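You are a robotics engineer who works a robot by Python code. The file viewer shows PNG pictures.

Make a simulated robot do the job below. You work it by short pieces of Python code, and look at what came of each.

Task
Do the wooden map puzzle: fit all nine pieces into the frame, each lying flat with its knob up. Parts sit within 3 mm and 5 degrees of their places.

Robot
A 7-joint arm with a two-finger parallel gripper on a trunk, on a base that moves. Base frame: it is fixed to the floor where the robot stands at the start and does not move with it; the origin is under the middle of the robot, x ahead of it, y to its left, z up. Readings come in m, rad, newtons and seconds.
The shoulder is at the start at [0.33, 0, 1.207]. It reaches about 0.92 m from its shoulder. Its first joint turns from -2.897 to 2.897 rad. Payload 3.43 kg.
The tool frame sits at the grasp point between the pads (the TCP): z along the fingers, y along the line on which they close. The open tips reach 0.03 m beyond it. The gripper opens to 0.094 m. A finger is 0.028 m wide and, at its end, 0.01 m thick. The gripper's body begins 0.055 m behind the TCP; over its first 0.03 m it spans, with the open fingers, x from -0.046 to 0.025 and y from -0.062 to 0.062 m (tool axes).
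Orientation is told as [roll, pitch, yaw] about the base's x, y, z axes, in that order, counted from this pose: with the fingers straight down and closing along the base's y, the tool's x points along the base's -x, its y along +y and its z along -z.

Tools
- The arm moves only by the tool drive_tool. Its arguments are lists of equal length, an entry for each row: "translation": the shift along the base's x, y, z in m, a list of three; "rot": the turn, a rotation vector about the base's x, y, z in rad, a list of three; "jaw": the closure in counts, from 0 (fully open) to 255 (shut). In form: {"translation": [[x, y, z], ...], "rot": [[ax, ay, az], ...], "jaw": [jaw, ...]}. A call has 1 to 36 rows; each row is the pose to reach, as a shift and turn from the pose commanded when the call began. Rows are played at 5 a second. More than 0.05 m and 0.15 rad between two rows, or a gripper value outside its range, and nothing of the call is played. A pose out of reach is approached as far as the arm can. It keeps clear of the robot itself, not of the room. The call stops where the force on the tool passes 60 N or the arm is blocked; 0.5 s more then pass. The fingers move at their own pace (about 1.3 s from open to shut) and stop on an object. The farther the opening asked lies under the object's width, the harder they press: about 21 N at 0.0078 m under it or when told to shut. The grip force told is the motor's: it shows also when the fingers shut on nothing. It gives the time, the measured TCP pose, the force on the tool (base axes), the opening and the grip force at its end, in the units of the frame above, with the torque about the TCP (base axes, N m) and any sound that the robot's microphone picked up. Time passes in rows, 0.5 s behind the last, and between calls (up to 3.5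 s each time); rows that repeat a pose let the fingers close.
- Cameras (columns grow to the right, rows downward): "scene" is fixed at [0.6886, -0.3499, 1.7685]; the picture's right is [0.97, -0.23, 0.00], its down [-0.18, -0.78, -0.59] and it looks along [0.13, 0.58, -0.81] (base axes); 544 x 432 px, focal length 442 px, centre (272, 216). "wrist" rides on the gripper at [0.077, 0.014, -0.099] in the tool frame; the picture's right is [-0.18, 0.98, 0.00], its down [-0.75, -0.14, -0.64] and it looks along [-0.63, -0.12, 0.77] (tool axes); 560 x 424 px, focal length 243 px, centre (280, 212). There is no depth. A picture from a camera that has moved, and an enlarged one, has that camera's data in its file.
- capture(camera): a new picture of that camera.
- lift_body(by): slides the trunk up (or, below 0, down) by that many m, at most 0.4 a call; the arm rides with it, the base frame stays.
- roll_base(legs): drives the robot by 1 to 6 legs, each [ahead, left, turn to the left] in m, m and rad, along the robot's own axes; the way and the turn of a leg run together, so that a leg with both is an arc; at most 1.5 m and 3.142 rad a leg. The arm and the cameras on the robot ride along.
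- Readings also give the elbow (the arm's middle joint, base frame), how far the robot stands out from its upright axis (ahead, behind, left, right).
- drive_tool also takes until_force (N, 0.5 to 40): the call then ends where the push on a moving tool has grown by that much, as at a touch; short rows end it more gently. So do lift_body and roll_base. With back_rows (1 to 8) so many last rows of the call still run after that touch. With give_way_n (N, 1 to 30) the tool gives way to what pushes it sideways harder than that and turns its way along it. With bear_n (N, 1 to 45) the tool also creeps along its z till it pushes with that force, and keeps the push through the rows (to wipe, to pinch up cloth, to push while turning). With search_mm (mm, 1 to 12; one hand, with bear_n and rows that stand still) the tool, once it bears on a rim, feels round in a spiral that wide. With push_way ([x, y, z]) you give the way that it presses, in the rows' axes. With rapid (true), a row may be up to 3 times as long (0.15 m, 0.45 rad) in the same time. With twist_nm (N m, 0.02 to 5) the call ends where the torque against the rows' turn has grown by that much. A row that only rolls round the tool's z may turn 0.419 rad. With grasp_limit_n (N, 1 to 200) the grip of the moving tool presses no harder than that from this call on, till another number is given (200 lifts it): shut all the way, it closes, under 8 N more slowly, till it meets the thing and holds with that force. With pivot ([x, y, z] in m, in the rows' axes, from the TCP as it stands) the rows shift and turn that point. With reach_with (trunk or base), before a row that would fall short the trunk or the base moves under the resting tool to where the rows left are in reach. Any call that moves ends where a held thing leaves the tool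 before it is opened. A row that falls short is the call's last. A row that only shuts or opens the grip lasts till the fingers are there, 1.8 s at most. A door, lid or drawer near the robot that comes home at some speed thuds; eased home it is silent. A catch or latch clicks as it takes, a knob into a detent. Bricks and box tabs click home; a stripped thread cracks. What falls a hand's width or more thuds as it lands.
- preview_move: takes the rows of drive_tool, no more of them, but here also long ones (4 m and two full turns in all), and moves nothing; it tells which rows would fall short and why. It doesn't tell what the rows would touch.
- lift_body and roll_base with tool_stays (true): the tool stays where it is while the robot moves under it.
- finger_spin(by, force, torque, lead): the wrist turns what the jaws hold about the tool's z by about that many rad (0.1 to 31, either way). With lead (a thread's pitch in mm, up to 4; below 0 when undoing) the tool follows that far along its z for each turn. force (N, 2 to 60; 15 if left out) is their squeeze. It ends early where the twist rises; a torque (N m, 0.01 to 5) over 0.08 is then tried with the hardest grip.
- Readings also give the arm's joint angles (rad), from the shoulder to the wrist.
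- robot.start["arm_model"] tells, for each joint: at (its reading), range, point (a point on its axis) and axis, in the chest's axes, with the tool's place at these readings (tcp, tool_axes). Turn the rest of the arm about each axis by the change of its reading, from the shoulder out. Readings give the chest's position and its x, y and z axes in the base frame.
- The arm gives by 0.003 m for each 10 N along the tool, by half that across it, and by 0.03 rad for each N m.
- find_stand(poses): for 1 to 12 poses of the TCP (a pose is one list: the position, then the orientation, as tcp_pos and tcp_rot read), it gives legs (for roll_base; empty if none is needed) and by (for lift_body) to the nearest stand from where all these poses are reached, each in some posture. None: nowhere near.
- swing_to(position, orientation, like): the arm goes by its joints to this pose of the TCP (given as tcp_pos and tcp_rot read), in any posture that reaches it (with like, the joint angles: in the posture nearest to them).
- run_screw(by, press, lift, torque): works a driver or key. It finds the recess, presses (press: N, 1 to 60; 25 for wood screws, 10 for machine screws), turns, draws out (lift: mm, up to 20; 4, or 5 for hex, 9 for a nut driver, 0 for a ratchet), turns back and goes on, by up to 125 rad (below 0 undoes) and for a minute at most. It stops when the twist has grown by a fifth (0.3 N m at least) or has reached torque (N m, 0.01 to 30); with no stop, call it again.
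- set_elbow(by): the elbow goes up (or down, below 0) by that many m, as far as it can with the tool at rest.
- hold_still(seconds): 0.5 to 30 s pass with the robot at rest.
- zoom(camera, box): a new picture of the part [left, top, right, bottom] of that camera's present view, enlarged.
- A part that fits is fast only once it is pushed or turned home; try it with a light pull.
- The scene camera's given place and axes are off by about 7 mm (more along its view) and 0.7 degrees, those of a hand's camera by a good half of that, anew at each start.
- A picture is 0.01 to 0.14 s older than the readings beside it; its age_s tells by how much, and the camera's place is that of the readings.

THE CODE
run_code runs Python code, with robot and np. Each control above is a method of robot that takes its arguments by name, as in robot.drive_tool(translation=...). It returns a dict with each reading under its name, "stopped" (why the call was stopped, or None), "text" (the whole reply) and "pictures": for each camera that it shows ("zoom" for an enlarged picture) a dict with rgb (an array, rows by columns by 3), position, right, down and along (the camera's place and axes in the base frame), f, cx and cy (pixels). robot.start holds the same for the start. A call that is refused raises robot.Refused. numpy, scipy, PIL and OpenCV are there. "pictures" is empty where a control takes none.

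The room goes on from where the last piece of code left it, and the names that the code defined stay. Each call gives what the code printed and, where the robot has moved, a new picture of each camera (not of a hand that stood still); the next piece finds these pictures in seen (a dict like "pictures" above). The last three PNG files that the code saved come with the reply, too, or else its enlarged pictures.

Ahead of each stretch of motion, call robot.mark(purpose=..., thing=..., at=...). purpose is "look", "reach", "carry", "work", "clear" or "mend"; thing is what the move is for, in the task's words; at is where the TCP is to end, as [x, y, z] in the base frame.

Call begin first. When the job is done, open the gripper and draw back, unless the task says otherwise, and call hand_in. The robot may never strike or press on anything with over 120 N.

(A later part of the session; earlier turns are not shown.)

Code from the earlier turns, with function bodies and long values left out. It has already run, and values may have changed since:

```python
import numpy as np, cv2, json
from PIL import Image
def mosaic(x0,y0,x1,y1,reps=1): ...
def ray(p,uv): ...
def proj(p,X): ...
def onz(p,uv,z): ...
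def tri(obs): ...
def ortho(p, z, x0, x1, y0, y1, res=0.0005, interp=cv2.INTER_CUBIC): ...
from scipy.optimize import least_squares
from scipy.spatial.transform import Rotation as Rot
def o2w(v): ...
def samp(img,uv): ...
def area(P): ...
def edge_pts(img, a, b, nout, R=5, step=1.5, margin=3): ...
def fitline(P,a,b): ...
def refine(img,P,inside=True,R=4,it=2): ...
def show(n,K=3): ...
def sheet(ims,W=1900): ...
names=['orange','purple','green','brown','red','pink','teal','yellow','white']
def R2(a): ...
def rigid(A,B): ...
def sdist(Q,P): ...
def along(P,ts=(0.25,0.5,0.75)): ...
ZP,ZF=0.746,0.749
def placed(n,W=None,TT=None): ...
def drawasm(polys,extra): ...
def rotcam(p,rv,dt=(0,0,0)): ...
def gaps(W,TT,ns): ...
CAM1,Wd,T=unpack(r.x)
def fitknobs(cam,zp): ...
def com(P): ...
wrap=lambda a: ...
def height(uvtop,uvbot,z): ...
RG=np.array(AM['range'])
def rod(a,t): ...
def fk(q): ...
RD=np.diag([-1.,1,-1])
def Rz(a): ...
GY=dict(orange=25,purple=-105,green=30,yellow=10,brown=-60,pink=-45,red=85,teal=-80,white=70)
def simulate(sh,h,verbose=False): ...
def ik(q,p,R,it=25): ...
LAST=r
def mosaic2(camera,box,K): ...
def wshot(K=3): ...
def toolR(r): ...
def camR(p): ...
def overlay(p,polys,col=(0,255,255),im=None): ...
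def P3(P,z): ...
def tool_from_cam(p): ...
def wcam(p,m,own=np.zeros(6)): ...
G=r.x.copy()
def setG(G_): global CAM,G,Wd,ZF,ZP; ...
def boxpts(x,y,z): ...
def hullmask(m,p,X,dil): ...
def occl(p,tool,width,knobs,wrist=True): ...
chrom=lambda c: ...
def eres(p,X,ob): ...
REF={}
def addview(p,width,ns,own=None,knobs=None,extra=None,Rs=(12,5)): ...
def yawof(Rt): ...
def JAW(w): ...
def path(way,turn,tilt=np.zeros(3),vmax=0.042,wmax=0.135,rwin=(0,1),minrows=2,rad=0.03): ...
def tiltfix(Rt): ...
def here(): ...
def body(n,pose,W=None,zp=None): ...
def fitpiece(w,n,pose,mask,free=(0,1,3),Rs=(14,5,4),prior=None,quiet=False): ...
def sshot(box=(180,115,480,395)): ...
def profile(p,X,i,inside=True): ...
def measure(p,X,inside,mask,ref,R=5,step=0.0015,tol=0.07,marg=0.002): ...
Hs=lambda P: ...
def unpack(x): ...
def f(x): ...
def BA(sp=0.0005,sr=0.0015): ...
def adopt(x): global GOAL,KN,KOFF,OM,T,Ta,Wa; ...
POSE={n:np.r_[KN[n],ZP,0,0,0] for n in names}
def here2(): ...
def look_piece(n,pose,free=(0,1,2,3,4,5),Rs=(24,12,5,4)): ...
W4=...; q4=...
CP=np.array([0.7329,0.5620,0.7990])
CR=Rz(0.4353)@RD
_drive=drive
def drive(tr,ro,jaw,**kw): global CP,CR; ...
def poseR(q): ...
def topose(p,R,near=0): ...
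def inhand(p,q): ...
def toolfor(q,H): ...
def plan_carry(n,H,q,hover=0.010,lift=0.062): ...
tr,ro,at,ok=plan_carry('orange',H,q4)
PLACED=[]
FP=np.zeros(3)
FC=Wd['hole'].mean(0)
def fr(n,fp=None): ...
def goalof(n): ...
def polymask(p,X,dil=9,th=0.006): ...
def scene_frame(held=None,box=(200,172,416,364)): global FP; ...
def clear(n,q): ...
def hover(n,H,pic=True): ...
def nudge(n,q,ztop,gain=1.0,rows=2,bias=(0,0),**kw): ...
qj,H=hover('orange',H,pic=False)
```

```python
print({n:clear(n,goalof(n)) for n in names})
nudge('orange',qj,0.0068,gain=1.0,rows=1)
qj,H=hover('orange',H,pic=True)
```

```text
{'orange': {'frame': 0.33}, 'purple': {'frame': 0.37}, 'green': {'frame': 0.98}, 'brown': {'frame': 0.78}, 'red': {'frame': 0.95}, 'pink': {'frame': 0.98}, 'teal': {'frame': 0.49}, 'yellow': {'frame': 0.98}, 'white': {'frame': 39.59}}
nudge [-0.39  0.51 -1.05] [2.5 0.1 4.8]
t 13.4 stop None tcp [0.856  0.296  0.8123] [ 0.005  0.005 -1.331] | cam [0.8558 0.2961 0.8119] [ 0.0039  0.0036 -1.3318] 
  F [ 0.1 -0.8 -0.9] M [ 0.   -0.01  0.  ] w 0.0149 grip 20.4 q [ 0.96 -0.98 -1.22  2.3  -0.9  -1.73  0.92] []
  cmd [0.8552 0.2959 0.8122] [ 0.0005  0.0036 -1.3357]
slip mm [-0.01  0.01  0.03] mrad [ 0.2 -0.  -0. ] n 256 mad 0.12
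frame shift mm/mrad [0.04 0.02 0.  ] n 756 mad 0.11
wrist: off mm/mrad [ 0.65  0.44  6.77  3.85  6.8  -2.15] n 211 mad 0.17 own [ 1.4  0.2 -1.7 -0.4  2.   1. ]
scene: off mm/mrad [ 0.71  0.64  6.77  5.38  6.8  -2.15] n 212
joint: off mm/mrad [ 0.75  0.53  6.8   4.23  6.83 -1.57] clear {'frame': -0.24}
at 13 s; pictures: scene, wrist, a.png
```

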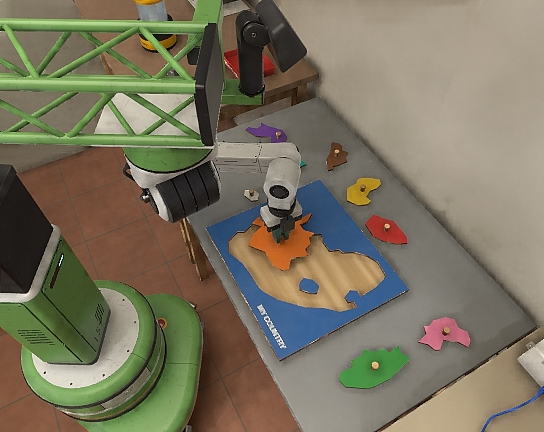

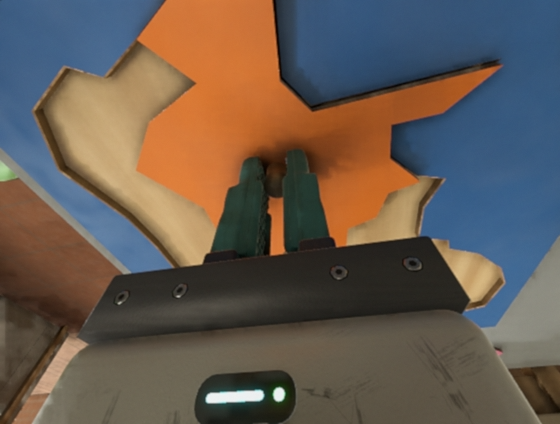

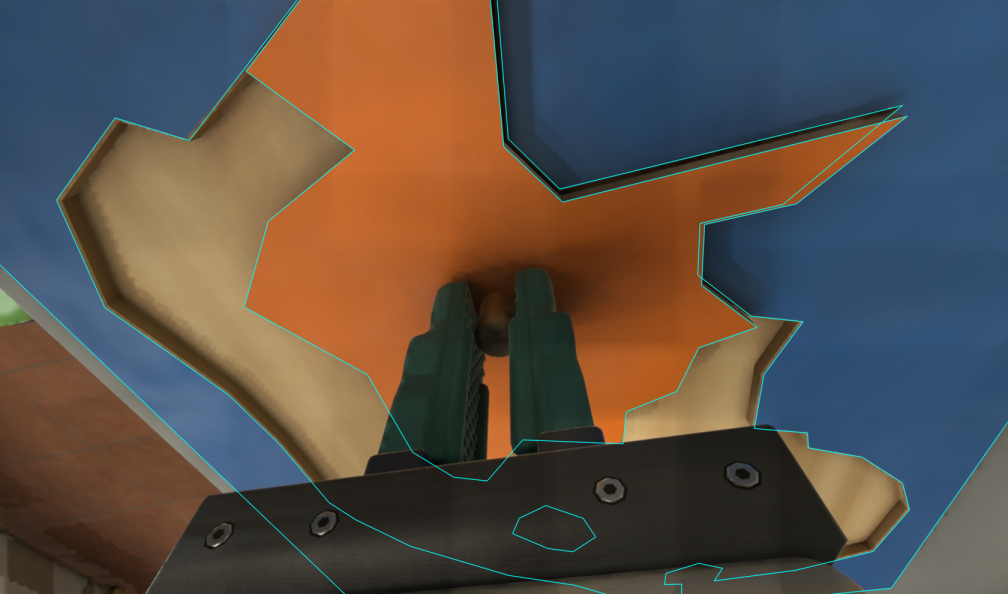

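```python
def insert(n,q,gain=0.6,extra=(0,0,0),depth=0.0008,uf=6):
    g=goalof(n);d=np.r_[(g[:2]-q[:2])*gain+extra[:2],g[2]-depth-q[2]];rv=np.r_[-q[4]*.5,-q[5]*.5,(g[3]-q[3])*gain+extra[2]]
    z1=min(0,g[2]+0.0065-q[2]);zs=np.r_[z1*.5,z1,np.linspace(z1,d[2],5)[1:]]
    tr=np.c_[np.tile(d[:2],(len(zs),1)),zs];print('insert',np.round(d*1000,2),np.round(rv*1000,1))
    return drive(tr,np.tile(rv,(len(zs),1)),255,until_force=uf)
r=insert('orange',qj);print(r['text'])
qj,H=hover('orange',H,pic=True)
```

```text
insert [-0.45 -0.32 -7.6 ] [-3.4  0.8 -2.5]
t 14.8 stop None tcp [0.8558 0.2957 0.8055] [ 0.    -0.003 -1.331] | cam [0.8552 0.2961 0.8035] [ 0.0013 -0.0029 -1.3351] 
  F [1.8 0.2 6.1] M [ 0.02 -0.1  -0.02] w 0.0149 grip 21.1 q [ 0.95 -0.98 -1.2   2.29 -0.89 -1.71  0.93] []
  cmd [0.8548 0.2956 0.8046] [-0.0011  0.0005 -1.3383]
time_s: 14.8
tcp_pos: [0.8558, 0.2957, 0.8055]
tcp_rot: [0.0, -0.003, -1.331]
contact_force: [1.8, 0.2, 6.1]
moment: [0.02, -0.1, -0.02]
width: 0.0149
grip_force: 21.1
joint angles: [0.948, -0.976, -1.196, 2.288, -0.894, -1.709, 0.927]
elbow: [0.5708, 0.4599, 0.9856]
joints allow a turn about the tool's z of: [2.094, -4.189]
trunk travel left (down, up): [-0.402, 0.208]
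robot x, y, heading: [0.3229, 0.2503, -0.243]
stands out: [0.557, 0.45, 0.348, 0.323]
chest position: [0.6443, 0.1673, 1.2069]
chest axes: [[0.9701, -0.2425, -0.0001], [0.2425, 0.9701, -0.0001], [0.0001, 0.0001, 1.0]]
slip mm [ 0.06 -0.02 -0.03] mrad [ 0.4  2.3 -0.3] n 259 mad 0.14
frame shift mm/mrad [0.04 0.02 0.01] n 765 mad 0.11
wrist: off mm/mrad [-0.05 -0.27 -0.08  3.62  0.71  0.41] n 233 mad 0.16 own [ 0.2  0.9  1.1 -0.6  1.6  2.4]
scene: off mm/mrad [-0.07 -0.22 -0.08  4.34  0.71  0.41] n 214
joint: off mm/mrad [-0.05 -0.24 -0.07  3.65  0.6   0.47] clear {'frame': 0.35}
at 15 s; pictures: scene, wrist, a.png
```

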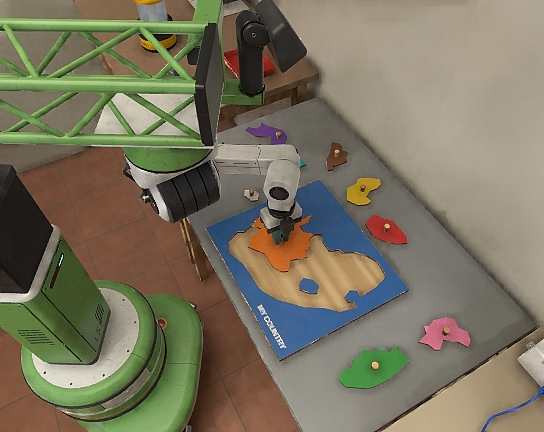

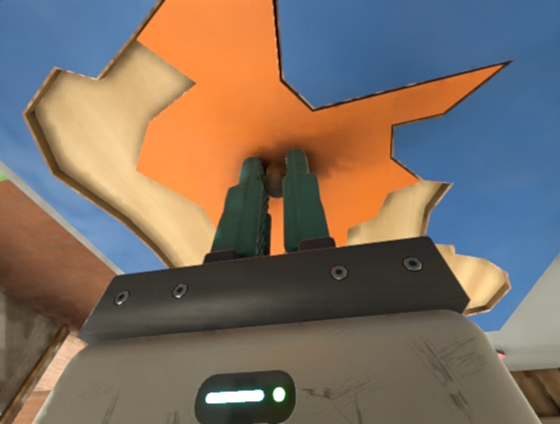

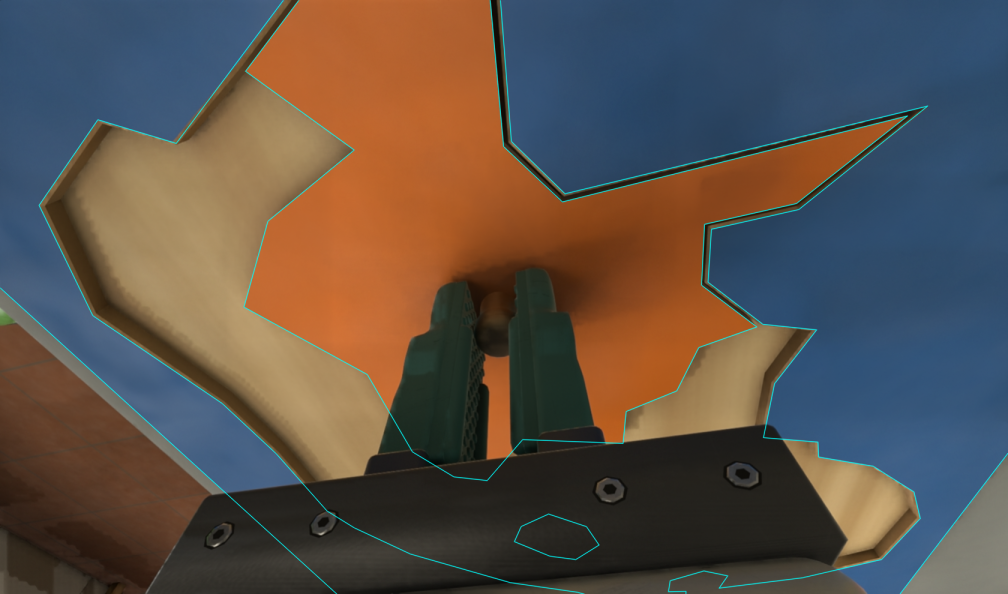

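```python
ZG=0.7998
def quiet():
    Image.fromarray(np.zeros((4,4,3),np.uint8)).save('z.png')
def release(n,q):
    POSE[n]=np.r_[q[:2],ZF,q[3],0,0]
    if n not in PLACED: PLACED.append(n)
    robot.mark(purpose='clear',thing=n+' puzzle piece',at=CP.tolist());drive(np.zeros((1,3)),np.zeros((1,3)),165)
def scene_piece(n,Rs=(10,4)):
    c=(proj(CAM,body(n,POSE[n]))/6+[145,90]);lo=np.maximum(c.min(0)-12,0);hi=np.minimum(c.max(0)+12,[544,432]);lo=np.minimum(lo,[454,360])
    sc=rotcam(mosaic2('scene',[*lo,*hi],6),G[:3],G[3:6]);ms=occl(sc,(CP,CR),LAST['width'],[POSE[m][:3] for m in names],wrist=False)
    q,ob=fitpiece(sc,n,POSE[n],ms,Rs=Rs,quiet=True);e=np.abs(eres(sc,body(n,q),ob))
    print(n,'scene: moved mm/mrad',np.round((q-POSE[n])[[0,1,3]]*1000,2),'n',len(e),'mad',np.median(e).round(2) if len(e) else None)
    return q,len(e)>35 and np.median(e)<0.4
def reach(n):
    q,ok=scene_piece(n)
    if ok: POSE[n]=q
    g=np.r_[POSE[n][:2],ZG];d=g+[0,0,0.032]-CP;lift=0.862-CP[2];turn=np.radians(GY[n])-yawof(CR)
    tr,ro=path([[0,0,lift],[d[0],d[1],lift],d],turn,tiltfix(CR),rad=0.03,rwin=(0.02/(np.linalg.norm(d)+.08),1))
    txt=robot.preview_move(translation=tr.tolist(),rot=ro.tolist(),jaw=[165]*len(tr))['text'];print(len(tr),txt)
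    if not txt.startswith('every row'): return None
    robot.mark(purpose='reach',thing=n+' puzzle piece',at=g.tolist());drive(tr,ro,165)
    p,q,ob=look_piece(n,POSE[n]);print('  vs known',np.round((q-POSE[n])*1000,2));return p,q,ob
release('orange',qj)
PRE={};PRE['purple']=reach('purple');quiet()
```

```text
t 16.0 stop None tcp [0.8556 0.2959 0.8056] [-0.001 -0.003 -1.331] | cam [0.855  0.2962 0.8036] [ 0.0003 -0.0029 -1.335 ] 
  F [-0.1  0.1  0.4] M [-0.01  0.02  0.02] w 0.0329 grip 0.1 q [ 0.95 -0.98 -1.2   2.29 -0.9  -1.71  0.93] []
  cmd [0.8548 0.2956 0.8046] [-0.0011  0.0005 -1.3383]
purple scene: moved mm/mrad [0.04 0.06 0.26] n 215 mad 0.14
14 every row is in reach
t 19.2 stop None tcp [0.9418 0.6916 0.8306] [ 0.004 -0.005 -1.829] | cam [0.942  0.6921 0.8304] [ 0.0048 -0.005  -1.8301] 
  F [-0.5 -1.   0.2] M [ 0.02 -0.03  0.01] w 0.0329 grip 0.2 q [ 1.3  -1.08 -1.99  1.   -0.94 -1.62  2.55] []
  cmd [0.9414 0.6916 0.8318] [ 0.      0.     -1.8326]
purple [ 0.9422  0.6916  0.766  -0.      0.0002  0.0003] n 203 edges 12 mad 0.09 bias -0.11
  in tool mm [-0.1106  0.0207 64.4091] rot [ 1.8301  0.0052 -0.0052]
  vs known [ 0.86 -0.02 -1.37 -0.28  0.23  0.27]
at 19 s; pictures: scene, wrist
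```

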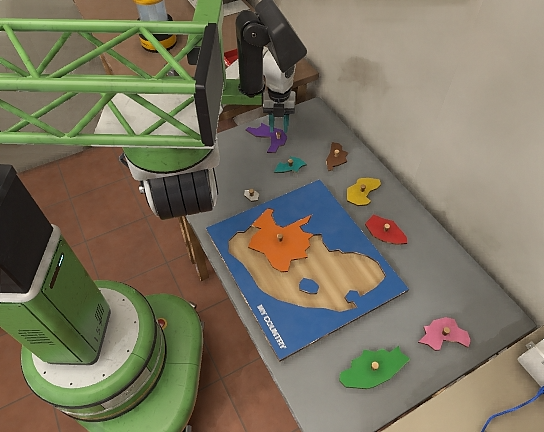

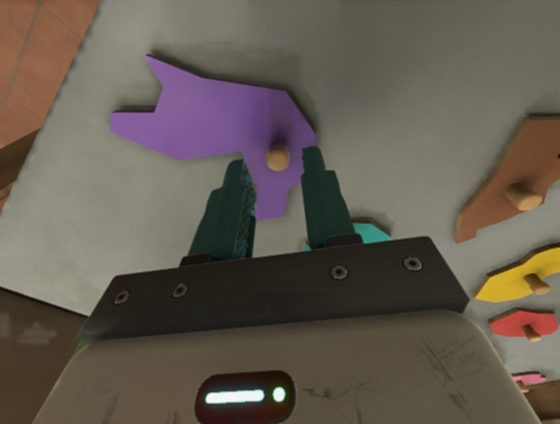

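```python
def grasp(n,pre):
    p,q,ob=pre;t,Rt=tool_from_cam(p);e=q[:3]-t
    assert len(ob[0])>30 and np.linalg.norm(e[:2])<0.006,e
    d=np.r_[(q[:2]-CP[:2])*.5+e[:2]*.5,(e[2]+0.033)*.5+(ZG-CP[2])*.5]
    tr=np.array([d*[.7,.7,.25],d*[1,1,.65],d*[1,1,.92],d,d])
    drive(tr,np.zeros((5,3)),[165]*4+[255])
    if LAST['grip_force']<15: drive(np.zeros((1,3)),np.zeros((1,3)),255)
    p,q,ob=look_piece(n,q,Rs=(24,12,5,4));assert 0.012<LAST['width']<0.018
    return inhand(p,q),q
OFF=np.array([0.0002,-0.0019,0])
def plan_carry(n,H,q,hover=0.009,lift=0.062):
    g=goalof(n);g[2]+=hover;tg,Rg=toolfor(g,H);tg=tg+OFF
    turn=g[3]-q[3];turn+=wrap(yawof(Rg)-yawof(CR)-turn)
    tilt=Rot.from_matrix(Rz(-turn)@Rg@CR.T).as_rotvec();d=tg-CP
    Lh=np.linalg.norm(d[:2]);Lt=Lh+2*lift-d[2]-0.026
    tr,ro=path([[0,0,lift],[d[0],d[1],lift],d+[0,0,0.007]],turn,tilt,rwin=(0.03/Lt,1-0.018/Lt),rad=0.03,wmax=0.14)
    tr=np.r_[tr,[d+[0,0,0.004]],[d+[0,0,0.0015]],[d]];ro=np.r_[ro,ro[-1:],ro[-1:],ro[-1:]]
    # clearance of the carried piece from other knobs
    worst=9
    for a,b in zip(tr,ro):
        Rt=Rot.from_rotvec(b).as_matrix()@CR;B=body(n,topose(CP+a+Rt@H[0],Rt@H[1]))
        for m in names:
            if m!=n: worst=min(worst,max(sdist(POSE[m][None,:2],B[:,:2])[0]-.0082,B[:,2].min()-.006-POSE[m][2]-.02))
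    print(len(tr),'rows, turn',np.degrees(turn).round(1),'tilt',tilt,'knob clearance',round(worst,4))
    txt=robot.preview_move(translation=tr.tolist(),rot=ro.tolist(),jaw=[255]*len(tr))['text'];print(txt)
    return tr,ro,tg-[0,0,hover],txt.startswith('every row') and worst>0.008
def carry(n,H,q):
    tr,ro,at,ok=plan_carry(n,H,q);assert ok
    robot.mark(purpose='carry',thing=n+' puzzle piece',at=at.tolist());drive(tr,ro,255)
    return hover(n,H)
def recheck():
    for m in PLACED:
        q,ok=scene_piece(m,Rs=(3,2))
recheck()
n='purple';H,q=grasp(n,PRE[n]);qj,H=carry(n,H,q)
```

```text
orange scene: moved mm/mrad [-0.44  0.22  1.05] n 436 mad 0.1
t 21.0 stop None tcp [0.9438 0.6915 0.7992] [ 0.004 -0.003 -1.829] | cam [0.942  0.6924 0.798 ] [ 0.0026 -0.0034 -1.8299] 
  F [-0.2  0.1 -0.3] M [-0.02  0.01  0.01] w 0.0146 grip 21.1 q [ 1.32 -1.05 -1.98  0.94 -0.92 -1.55  2.57] []
  cmd [0.9419 0.6914 0.8001] [ 0.      0.     -1.8326]
purple [ 0.9418  0.692   0.7649  0.0012 -0.0008  0.0021] n 158 edges 9 mad 0.09 bias -0.16
  in tool mm [-0.3169 -0.1529 33.1223] rot [ 1.8312  0.0021 -0.0044]
27 rows, turn 160.0 tilt [-0.0032 -0.0037  0.    ] knob clearance 0.0355
every row is in reach
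t 26.7 stop None tcp [0.7455 0.3098 0.8162] [0.005 0.002 0.962] | cam [0.743  0.3107 0.8143] [0.0076 0.0008 0.9619] 
  F [ 0.  -0.8 -0.1] M [0.01 0.03 0.01] w 0.0146 grip 21.3 q [ 0.35 -0.96 -1.04  2.49 -0.8  -1.78 -1.  ] []
  cmd [0.7447 0.3099 0.8155] [ 0.0044 -0.0021  0.9596]
slip mm [ 0.02  0.1  -0.49] mrad [-0.8 -5.2  0.1] n 158 mad 0.44
frame shift mm/mrad [ 0.04  0.02 -0.  ] n 751 mad 0.12
wrist: off mm/mrad [-0.76 -0.41 10.6   0.27  2.19  2.8 ] n 252 mad 0.35 own [-1.9  0.9 -2.   0.9  1.1  2.4]
scene: off mm/mrad [-0.55 -0.65 10.6  -0.51  2.19  2.8 ] n 150
joint: off mm/mrad [-0.68 -0.52 10.57  0.62  4.01  2.47] clear {'frame': 0.13, 'orange': 1.15}
at 27 s; pictures: scene, wrist, a.png
```

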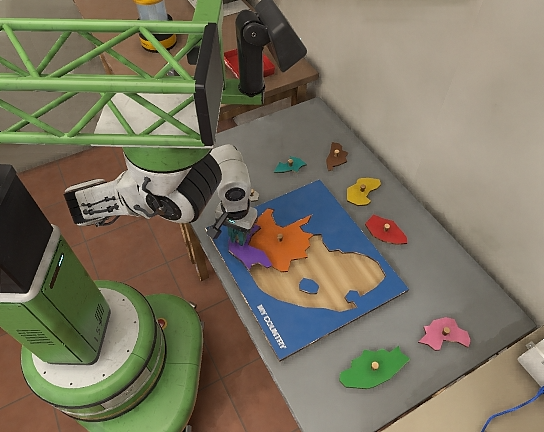

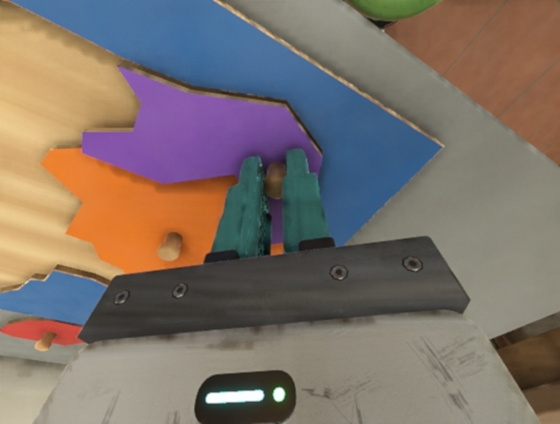

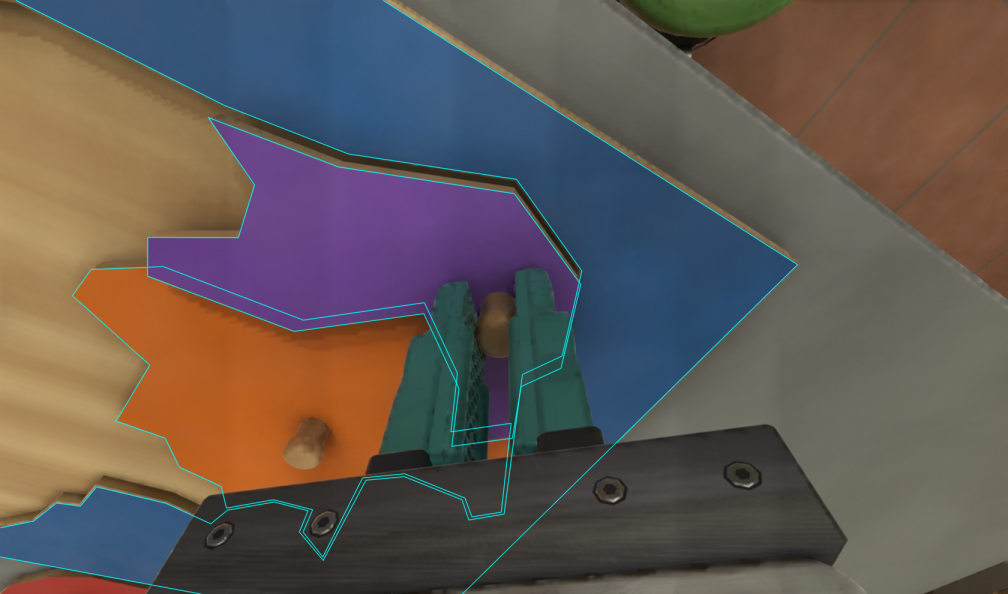

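```python
POSE['orange'][[0,1,3]]+=np.array([-0.44,0.22,1.05])/1000
def recheck():
    for m in PLACED:
        q,ok=scene_piece(m,Rs=(3,2))
        if ok: POSE[m]=q
        print('   off goal',np.round((POSE[m]-goalof(m))[[0,1,3]]*1000,2))
qj,H=hover('purple',H,pic=False);quiet()
```

```text
slip mm [ 0.03  0.01 -0.11] mrad [-0.5 -0.9 -0.1] n 158 mad 0.51
frame shift mm/mrad [0.04 0.02 0.01] n 751 mad 0.12
wrist: off mm/mrad [-0.74 -0.35 10.5   0.7   4.91  2.06] n 251 mad 0.19 own [-0.2  0.3 -1.7  0.9  0.9  2.1]
scene: off mm/mrad [-0.55 -0.53 10.5  -0.08  4.91  2.06] n 150
joint: off mm/mrad [-0.7  -0.41 10.5   0.93  5.68  1.98] clear {'frame': 0.17, 'orange': 0.84}
at 27 s; pictures: none, as the robot has not moved
```

```python
r=insert('purple',qj,gain=0.7,depth=0.0004)
qj,H=hover('purple',H)
```

```text
insert [  0.49   0.29 -10.9 ] [-2.8 -1.  -0.6]
t 28.1 stop None tcp [0.7457 0.3098 0.8055] [0.005 0.002 0.962] | cam [0.7446 0.3108 0.8055] [ 0.0063 -0.0005  0.9602] 
  F [1.4 0.5 2.9] M [0.   0.05 0.01] w 0.0146 grip 20.4 q [ 0.34 -0.96 -1.01  2.47 -0.78 -1.76 -0.98] []
  cmd [0.7452 0.3102 0.8046] [ 0.002  -0.0003  0.959 ]
slip mm [-0.25 -0.1   0.47] mrad [ 6.4 -0.6  1.8] n 158 mad 0.16
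frame shift mm/mrad [0.04 0.01 0.02] n 746 mad 0.12
wrist: off mm/mrad [ 0.7   0.08  0.06 -1.66  1.25 -4.9 ] n 191 mad 0.15 own [-1.1  0.6 -0.5  0.6  1.1  1. ]
scene: off mm/mrad [ 0.92  0.02  0.06 -3.76  1.25 -4.9 ] n 149
joint: off mm/mrad [ 0.73  0.04  0.08 -1.48  1.95 -4.92] clear {'frame': 0.8, 'orange': -0.1}
at 28 s; pictures: scene, wrist, a.png
```

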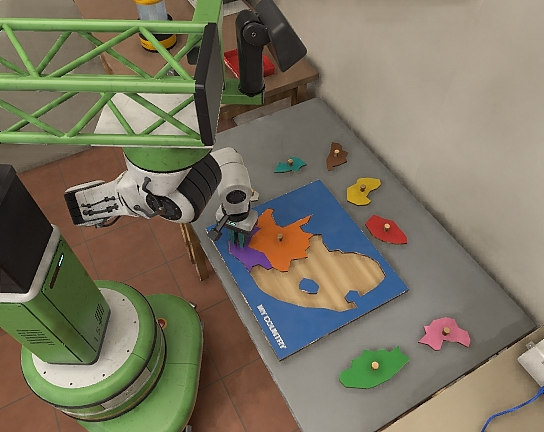

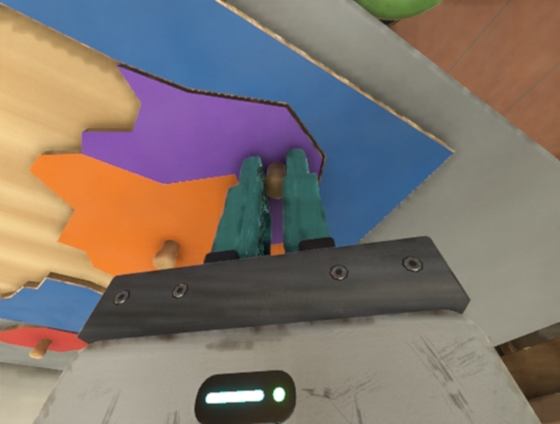

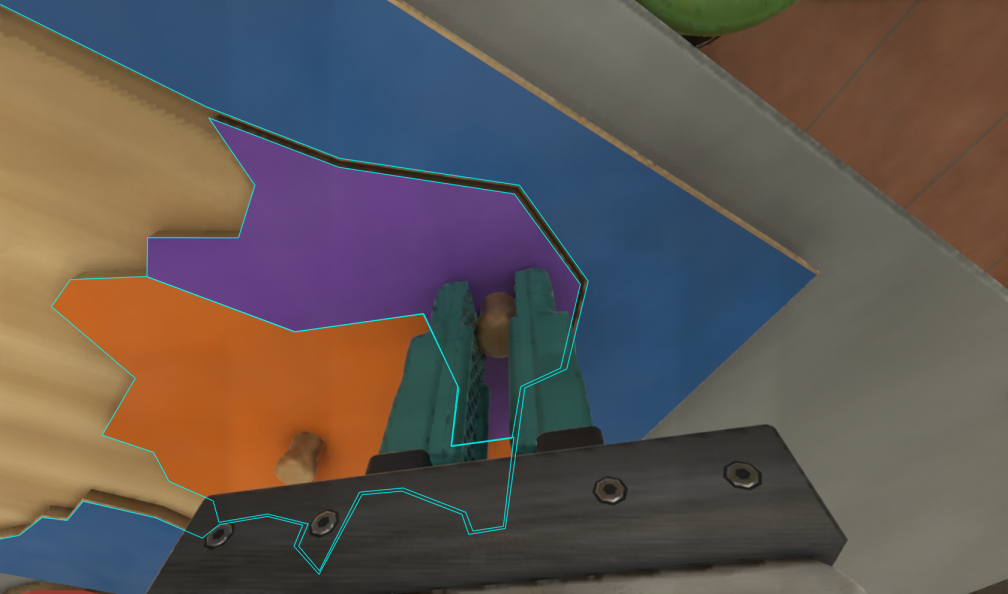

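```python
def release(n,q,slide=None):
    POSE[n]=np.r_[q[:2],ZF,q[3],0,0]
    if n not in PLACED: PLACED.append(n)
    robot.mark(purpose='clear',thing=n+' puzzle piece',at=CP.tolist())
    if slide is None: drive(np.zeros((1,3)),np.zeros((1,3)),165)
    else: drive(np.tile([slide[0],slide[1],0],(3,1)),np.tile([0,0,slide[2]],(3,1)),[255,255,165])
release('purple',qj,slide=(-0.0005,0,0))
PRE['green']=reach('green');recheck();quiet()
```

```text
t 29.2 stop None tcp [0.7453 0.3108 0.8049] [0.005 0.002 0.962] | cam [0.7459 0.3107 0.8032] [0.0063 0.0012 0.9597] 
  F [ 0.2 -0.4  0.6] M [-0.01  0.01  0.  ] w 0.0336 grip 0.1 q [ 0.34 -0.96 -1.01  2.47 -0.78 -1.76 -0.98] []
  cmd [0.7447 0.3102 0.8046] [ 0.002  -0.0003  0.959 ]
green scene: moved mm/mrad [0.03 0.02 0.09] n 237 mad 0.09
16 would fall short: row 4, 5, 6, 7, 8, 9, 10 (row 4: joint 2, 4 at its end (1 is at the shoulder); short by 0.039 m and 0.035 rad; another posture of the arm reaches the last pose; with reach_with the robot looks for a place from which the rows are in reach)
orange scene: moved mm/mrad [ 0.05  0.04 -0.33] n 327 mad 0.12
   off goal [-0.44  0.03  4.36]
purple scene: moved mm/mrad [ 0.08  0.07 -0.52] n 138 mad 0.2
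   off goal [ 0.81  0.11 -2.  ]
at 29 s; pictures: scene, wrist
```

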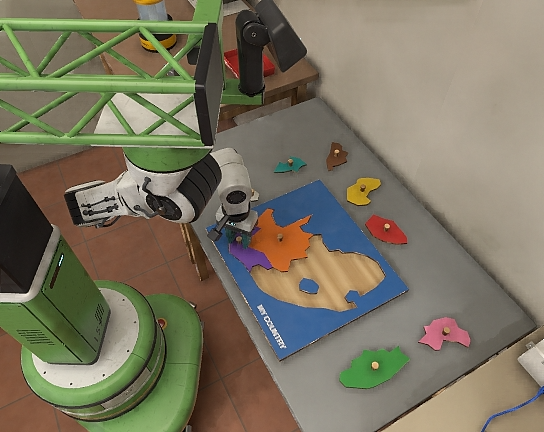

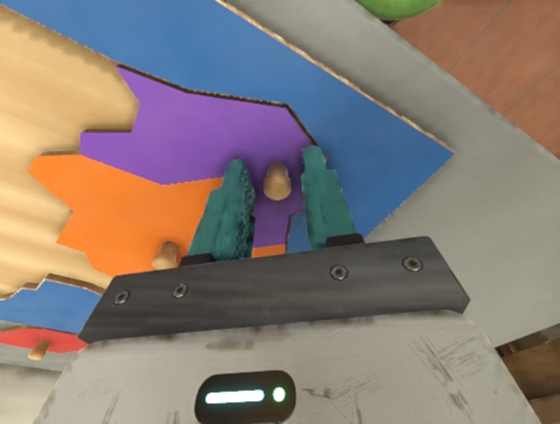

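```python
def plan_reach(n,via=(),zt=0.858):
    g=np.r_[POSE[n][:2],ZG];d=g+[0,0,0.032]-CP;lift=zt-CP[2];turn=np.radians(GY[n])-yawof(CR)
    tr,ro=path([[0,0,lift]]+[[v[0]-CP[0],v[1]-CP[1],lift] for v in via]+[[d[0],d[1],lift],d],turn,tiltfix(CR),rad=0.05,rwin=(0.02/(np.linalg.norm(d)+.08),1))
    txt=robot.preview_move(translation=tr.tolist(),rot=ro.tolist(),jaw=[165]*len(tr))['text'];print(len(tr),txt)
    return tr,ro,g,txt.startswith('every row')
for via in ([(0.86,0.25)],[(0.9,0.24)]):
    tr,ro,g,ok=plan_reach('green',via)
print(np.c_[tr+CP,ro[:,2]])
def pv(keys):
    K=np.array(keys,float);tr=K[:,:3]-CP;ro=np.c_[0*K[:,:2],np.radians(K[:,3])-yawof(CR)]
    print(robot.preview_move(translation=tr.tolist(),rot=ro.tolist(),jaw=[165]*len(tr))['text'])
gk=POSE['green'][:2];gt=GOAL['green'][:2]
pv([[*CP[:2],.858,55],[.88,.245,.858,45],[*gk,.858,30],[*gk,.8,30],[*gk,.86,30],[*gt,.86,-26],[*gt,.805,-26],[*gt,.858,-26],[*POSE['yellow'][:2],.858,10]])
pv([[*CP[:2],.858,55],[.88,.245,.858,45],[*POSE['pink'][:2],.858,-45],[*POSE['pink'][:2],.8,-45]])
```

```text
16 every row is in reach
16 every row is in reach
[[ 0.7447  0.3102  0.8124 -0.0001]
 [ 0.7449  0.3101  0.8351 -0.0084]
 [ 0.7701  0.2987  0.8563 -0.0389]
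 [ 0.8083  0.2815  0.858  -0.0733]
 [ 0.8465  0.2642  0.858  -0.1078]
 [ 0.8823  0.2427  0.858  -0.1422]
 [ 0.9066  0.2089  0.858  -0.1766]
 [ 0.9185  0.1687  0.858  -0.2111]
 [ 0.9291  0.1281  0.858  -0.2455]
 [ 0.9397  0.0875  0.858  -0.28  ]
 [ 0.9503  0.0469  0.858  -0.3144]
 [ 0.9608  0.0063  0.858  -0.3488]
 [ 0.9714 -0.0343  0.858  -0.3833]
 [ 0.9806 -0.0697  0.8545 -0.4135]
 [ 0.9836 -0.0811  0.839  -0.4313]
 [ 0.9836 -0.0811  0.8318 -0.4354]]
every row is in reach
every row is in reach
at 29 s; pictures: scene, wrist
```

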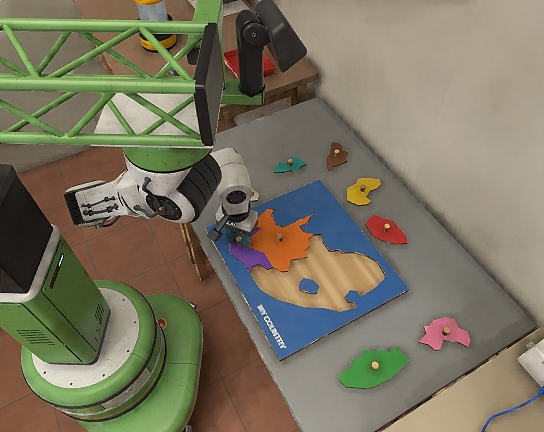

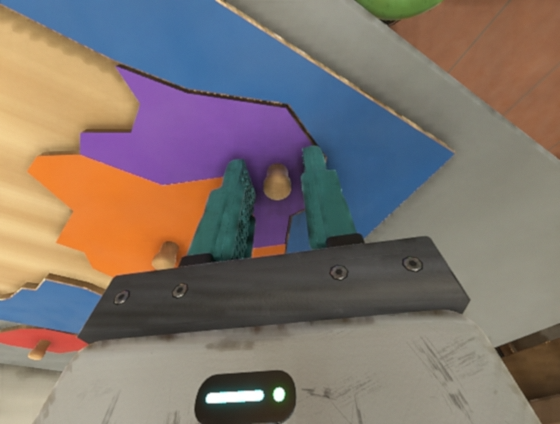

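```python
def elbow_pred(tr,ro):
    q=np.array(LAST['joint angles']);sh=np.array(LAST['chest position']);Rh=Rz(-0.244);zs=[]
    for a,b in zip(tr,ro):
        p=Rh.T@(CP+a-sh);R=Rh.T@Rot.from_rotvec(b).as_matrix()@CR
        for k in range(6):
            P,Rt,ps,ax=fk(q);e=np.r_[p-P,Rot.from_matrix(R@Rt.T).as_rotvec()*0.3]
            J=np.r_[np.cross(ax,P-ps).T,ax.T*0.3];q=np.clip(q+J.T@np.linalg.solve(J@J.T+1e-4*np.eye(6),e),RG[:,0],RG[:,1])
        zs.append(sh[2]+ps[3][2])
    print('elbow now',LAST['elbow'],'predicted lowest',round(min(zs),3),'q end',np.round(q,2));return min(zs)
def reach(n,via=()):
    q,ok=scene_piece(n)
    if ok: POSE[n]=q
    tr,ro,g,ok=plan_reach(n,via)
    assert ok and elbow_pred(tr,ro)>0.92
    robot.mark(purpose='reach',thing=n+' puzzle piece',at=g.tolist());drive(tr,ro,165);print('  elbow',LAST['elbow'])
    p,q,ob=look_piece(n,POSE[n]);print('  vs known',np.round((q-POSE[n])*1000,2));return p,q,ob
PRE['green']=reach('green',[(0.87,0.245)]);recheck();quiet()
```

```text
green scene: moved mm/mrad [-0.   -0.   -0.01] n 237 mad 0.09
16 every row is in reach
elbow now [0.4176, 0.3556, 0.9775] predicted lowest 0.936 q end [ 2.52 -0.81 -1.78  1.82 -0.84 -1.89 -1.76]
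t 33.0 stop None tcp [ 0.9847 -0.0808  0.8322] [ 0.006 -0.002  0.524] | cam [ 0.9829 -0.0796  0.8312] [ 0.0075 -0.0017  0.525 ] 
  F [0.1 0.  0.2] M [-0.01 -0.01  0.03] w 0.0336 grip 0.1 q [ 2.52 -0.93 -1.67  1.8  -0.96 -1.79 -1.85] []
  cmd [ 0.9836 -0.0811  0.8318] [0.     0.     0.5236]
  elbow [0.9334, 0.2441, 0.9858]
green [ 0.984  -0.0834  0.7659  0.0026  0.0029  0.0002] n 137 edges 12 mad 0.08 bias -0.08
  in tool mm [ 1.1016 -4.3505 65.3231] rot [-0.5224  0.0005 -0.0049]
  vs known [ 0.41 -2.32 -1.51  2.54  2.85  0.21]
orange scene: moved mm/mrad [ 0.01 -0.01  0.01] n 381 mad 0.13
   off goal [-0.43  0.02  4.37]
purple scene: moved mm/mrad [-0.14 -0.04  1.3 ] n 272 mad 0.17
   off goal [ 0.66  0.07 -0.7 ]
at 33 s; pictures: scene, wrist
```

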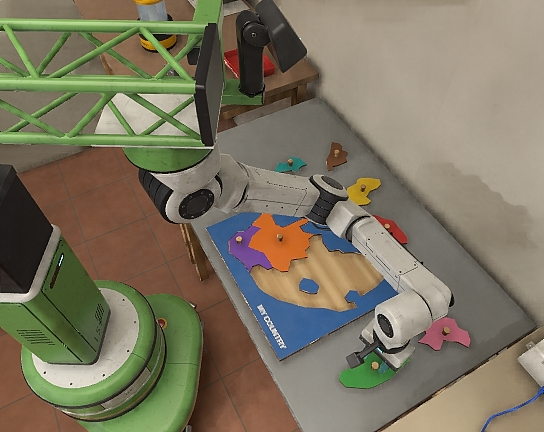

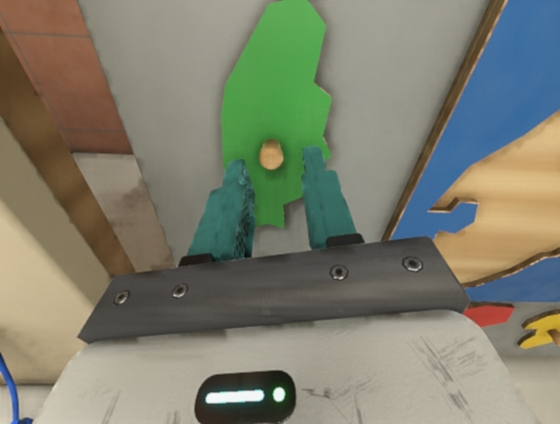

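```python
OFF=np.array([0.00015,-0.0021,-0.0005])
n='green';H,q=grasp(n,PRE[n]);qj,H=carry(n,H,q)
```

```text
t 35.0 stop None tcp [ 0.984  -0.0849  0.7999] [ 0.008 -0.001  0.524] | cam [ 0.9833 -0.0826  0.7986] [0.0067 0.0007 0.5231] 
  F [ 0.2 -1.3  0.4] M [-0.01  0.03  0.01] w 0.0145 grip 20.9 q [ 2.52 -0.9  -1.63  1.75 -0.91 -1.74 -1.82] []
  cmd [ 0.9843 -0.0842  0.7996] [0.     0.     0.5236]
green [ 0.9837 -0.0823  0.7656 -0.003   0.0026  0.0033] n 113 edges 10 mad 0.12 bias -0.13
  in tool mm [-0.545  -0.1954 33.0928] rot [-0.5261  0.0009 -0.0029]
16 rows, turn -56.3 tilt [0.0029 0.0007 0.    ] knob clearance 0.0762
every row is in reach
t 38.7 stop None tcp [0.8209 0.1664 0.8144] [ 0.009  0.002 -0.457] | cam [0.8202 0.1664 0.8135] [ 0.0096  0.0008 -0.4572] 
  F [ 0.   0.8 -0.1] M [0.   0.   0.01] w 0.0145 grip 21.4 q [ 1.37 -1.01 -1.03  2.49 -0.82 -1.74 -0.6 ] []
  cmd [0.819  0.1655 0.8149] [ 0.0029 -0.0009 -0.4588]
slip mm [ 0.01 -0.02 -0.12] mrad [2.4 1.9 0.6] n 113 mad 0.13
frame shift mm/mrad [ 0.05  0.02 -0.04] n 709 mad 0.13
wrist: off mm/mrad [0.47 0.98 9.48 1.23 5.3  3.72] n 250 mad 0.21 own [-0.2  2.4  0.3 -0.6  2.   2.4]
scene: off mm/mrad [0.57 1.01 9.48 3.35 5.3  3.72] n 138
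joint: off mm/mrad [0.52 1.   9.57 1.54 3.87 3.31] clear {'frame': -0.22, 'orange': -0.14, 'purple': -0.02}
at 39 s; pictures: scene, wrist, a.png
```

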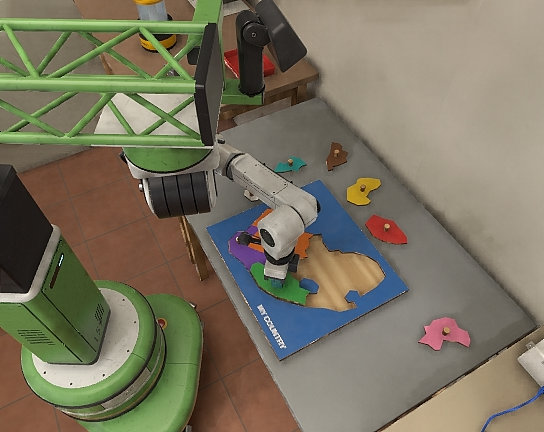

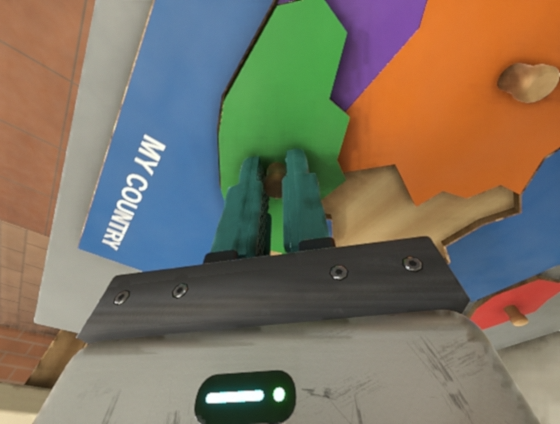

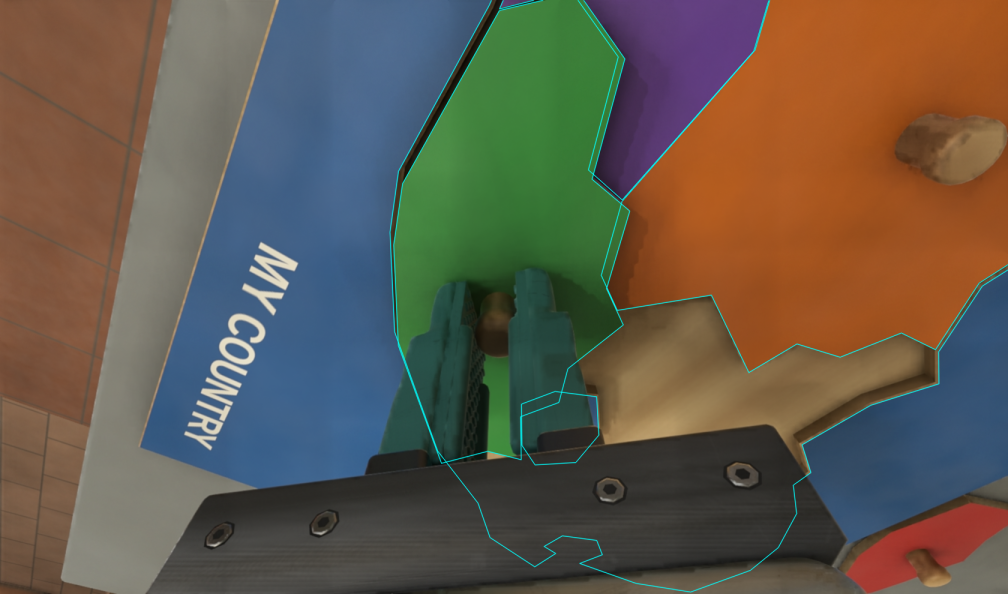

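```python
from scipy.optimize import minimize
def bestpose(n):
    g=goalof(n);Os=[(fr('hole')[:,:2],-1,.00092),(fr('les')[:,:2],1,.00092)]+[(body(m,POSE[m] if m in PLACED else goalof(m))[:,:2],1,0 if m in PLACED else -0.0002) for m in names if m!=n]
    def f(x):
        q=g.copy();q[[0,1,3]]+=x*[.001,.001,.01];Q=along(body(n,q)[:,:2],(.15,.5,.85))
        d=np.min([s*sdist(Q,P)-o for P,s,o in Os],0)*1000;return np.log(np.exp(-d/.12).sum())*.12
    r=minimize(f,np.zeros(3),method='Nelder-Mead',options=dict(initial_simplex=np.r_[np.zeros((1,3)),np.eye(3)*.3],xatol=.02,fatol=.002));b=r.x*[.001,.001,.01]
    q=g.copy();q[[0,1,3]]+=b;print('best offset',np.round(b*1000,2),clear(n,q));return b
def torim(n,q,b,gain=0.6):
    g=goalof(n);d=np.r_[b[:2]+(g[:2]-q[:2])*gain,g[2]+0.0071-q[2]];rv=np.r_[-q[4]*.4,-q[5]*.4,b[2]+(g[3]-q[3])*gain]
    print('to rim',np.round(d*1000,2),np.round(rv*1000,1));drive(np.array([d*[1,1,.5],d]),np.array([rv,rv]),255)
def seat(n,q,b,gain=0.5):
    return insert(n,q,gain=gain,extra=np.array(b)*gain,depth=0.0004)
b=bestpose(n);torim(n,qj,b);qj,H=hover(n,H)
if min(clear(n,qj).values())>0.05:
    seat(n,qj,b);qj,H=hover(n,H)
```

```text
best offset [ 0.21 -0.22 -1.38] {'frame': 0.77, 'orange': 0.85, 'purple': 0.66}
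to rim [-0.11 -0.82 -2.47] [-1.5 -1.3 -2.3]
t 39.6 stop None tcp [0.8197 0.1647 0.8119] [ 0.009  0.002 -0.457] | cam [0.8201 0.165  0.8115] [ 0.0079  0.0022 -0.4568] 
  F [ 0.5  1.  -1. ] M [0.01 0.01 0.04] w 0.0145 grip 21.3 q [ 1.37 -1.   -1.03  2.48 -0.81 -1.74 -0.6 ] []
  cmd [0.8189 0.1647 0.8125] [ 0.0021 -0.0027 -0.4611]
slip mm [-0.   -0.    0.02] mrad [-1.3  0.6 -0.2] n 113 mad 0.11
frame shift mm/mrad [ 0.04  0.02 -0.01] n 683 mad 0.12
wrist: off mm/mrad [ 0.48 -0.22  6.8   1.44  6.69  3.5 ] n 247 mad 0.21 own [ 0.7  0.2 -0.2 -0.6  2.1  1.7]
scene: off mm/mrad [ 0.58 -0.2   6.8   3.88  6.69  3.5 ] n 139
joint: off mm/mrad [ 0.54 -0.2   6.89  1.8   4.9   2.9 ] clear {'frame': 0.4, 'orange': 0.73, 'purple': 0.89}
insert [-0.17 -0.01 -7.29] [-2.5 -1.5 -1.6]
t 41.1 stop None tcp [0.8204 0.166  0.8057] [ 0.001 -0.009 -0.455] | cam [0.8197 0.1658 0.8054] [ 0.0019 -0.0097 -0.4561] 
  F [ 0.2  0.1 -0.7] M [-0.01 -0.02  0.03] w 0.0145 grip 20.8 q [ 1.35 -1.01 -1.    2.48 -0.8  -1.7  -0.59] []
  cmd [0.8188 0.1647 0.8052] [ 0.0005 -0.0051 -0.4626]
slip mm [ 0.05  0.1  -0.06] mrad [ 3.3  7.3 -1.9] n 111 mad 0.19
frame shift mm/mrad [ 0.04  0.02 -0.02] n 695 mad 0.12
wrist: off mm/mrad [-0.04  0.29  0.41  3.39 -2.55  5.59] n 261 mad 0.18 own [ 1.8  2.3 -0.8 -0.7  2.   1.5]
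scene: off mm/mrad [-0.07  0.19  0.41  3.62 -2.55  5.59] n 135
joint: off mm/mrad [-0.06  0.28  0.36  3.25 -2.    5.56] clear {'frame': 0.58, 'orange': 0.7, 'purple': 0.12}
at 41 s; pictures: scene, wrist, a.png
```

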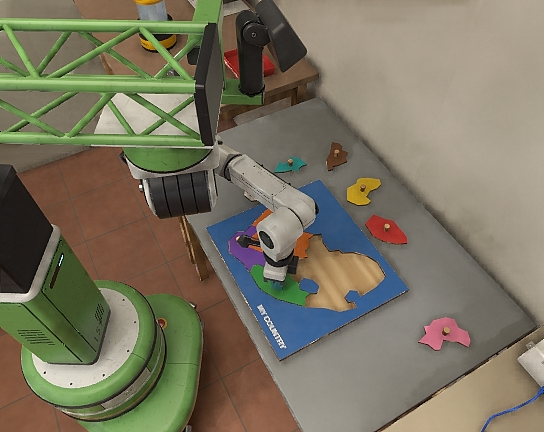

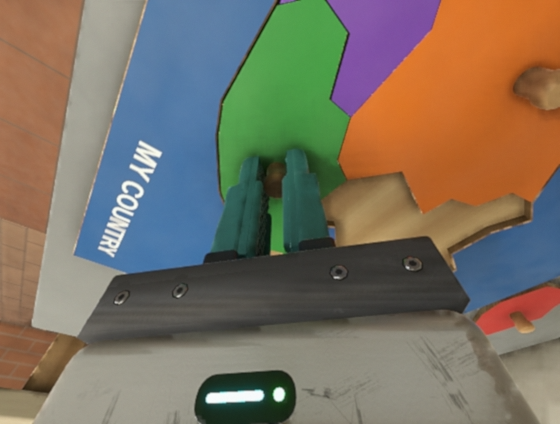

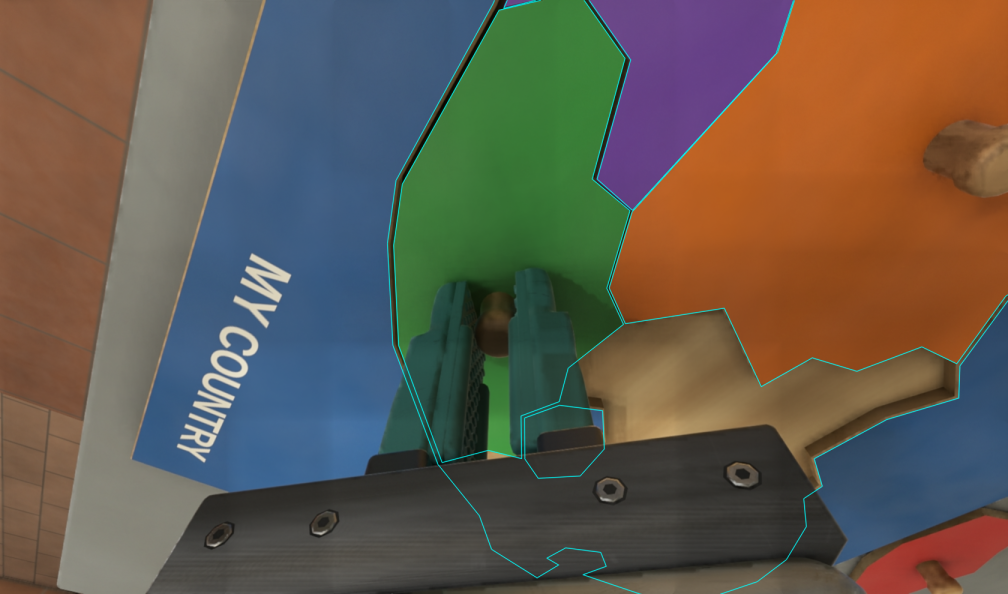

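```python
release('green',qj);GY['yellow']=5
PRE['yellow']=reach('yellow');recheck();quiet()
```

```text
t 41.9 stop None tcp [0.8205 0.1661 0.8053] [ 0.    -0.01  -0.461] | cam [0.8191 0.1659 0.8051] [ 0.0013 -0.0096 -0.4605] 
  F [0.  0.1 0.4] M [ 0.    0.02 -0.01] w 0.0327 grip 0.0 q [ 1.35 -1.01 -1.    2.48 -0.8  -1.7  -0.58] []
  cmd [0.8188 0.1647 0.8052] [ 0.0005 -0.0051 -0.4626]
yellow scene: moved mm/mrad [ 0.05  0.04 -0.35] n 191 mad 0.07
14 every row is in reach
elbow now [0.6859, 0.4707, 0.9913] predicted lowest 0.993 q end [ 1.71 -1.13 -1.71  1.26 -1.11 -1.56 -0.13]
t 45.2 stop None tcp [1.1349 0.4218 0.8311] [ 0.002 -0.002  0.09 ] | cam [1.134  0.4209 0.8303] [ 0.0023 -0.0018  0.0863] 
  F [-0.1 -0.1  0.4] M [ 0.02 -0.01  0.01] w 0.0327 grip 0.1 q [ 1.72 -1.05 -1.85  1.28 -0.99 -1.65 -0.09] []
  cmd [1.1329 0.4203 0.8318] [0.     0.     0.0873]
  elbow [0.8052, 0.4548, 1.0314]
yellow [ 1.1351  0.4184  0.766  -0.0005 -0.0017 -0.0026] n 128 edges 11 mad 0.07 bias 0.01
  in tool mm [-0.7291 -2.7094 64.3143] rot [-0.0868 -0.0007 -0.0043]
  vs known [ 2.13 -1.95 -1.4  -0.11 -1.73 -2.65]
orange scene: moved mm/mrad [0.01 0.01 0.1 ] n 436 mad 0.13
   off goal [-0.43  0.02  4.5 ]
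purple scene: moved mm/mrad [-0.03  0.05 -0.54] n 272 mad 0.2
   off goal [ 0.63  0.11 -1.2 ]
green scene: moved mm/mrad [ 0.05  0.14 -8.82] n 237 mad 0.11
   off goal [-0.01  0.42 -5.56]
at 45 s; pictures: scene, wrist
```

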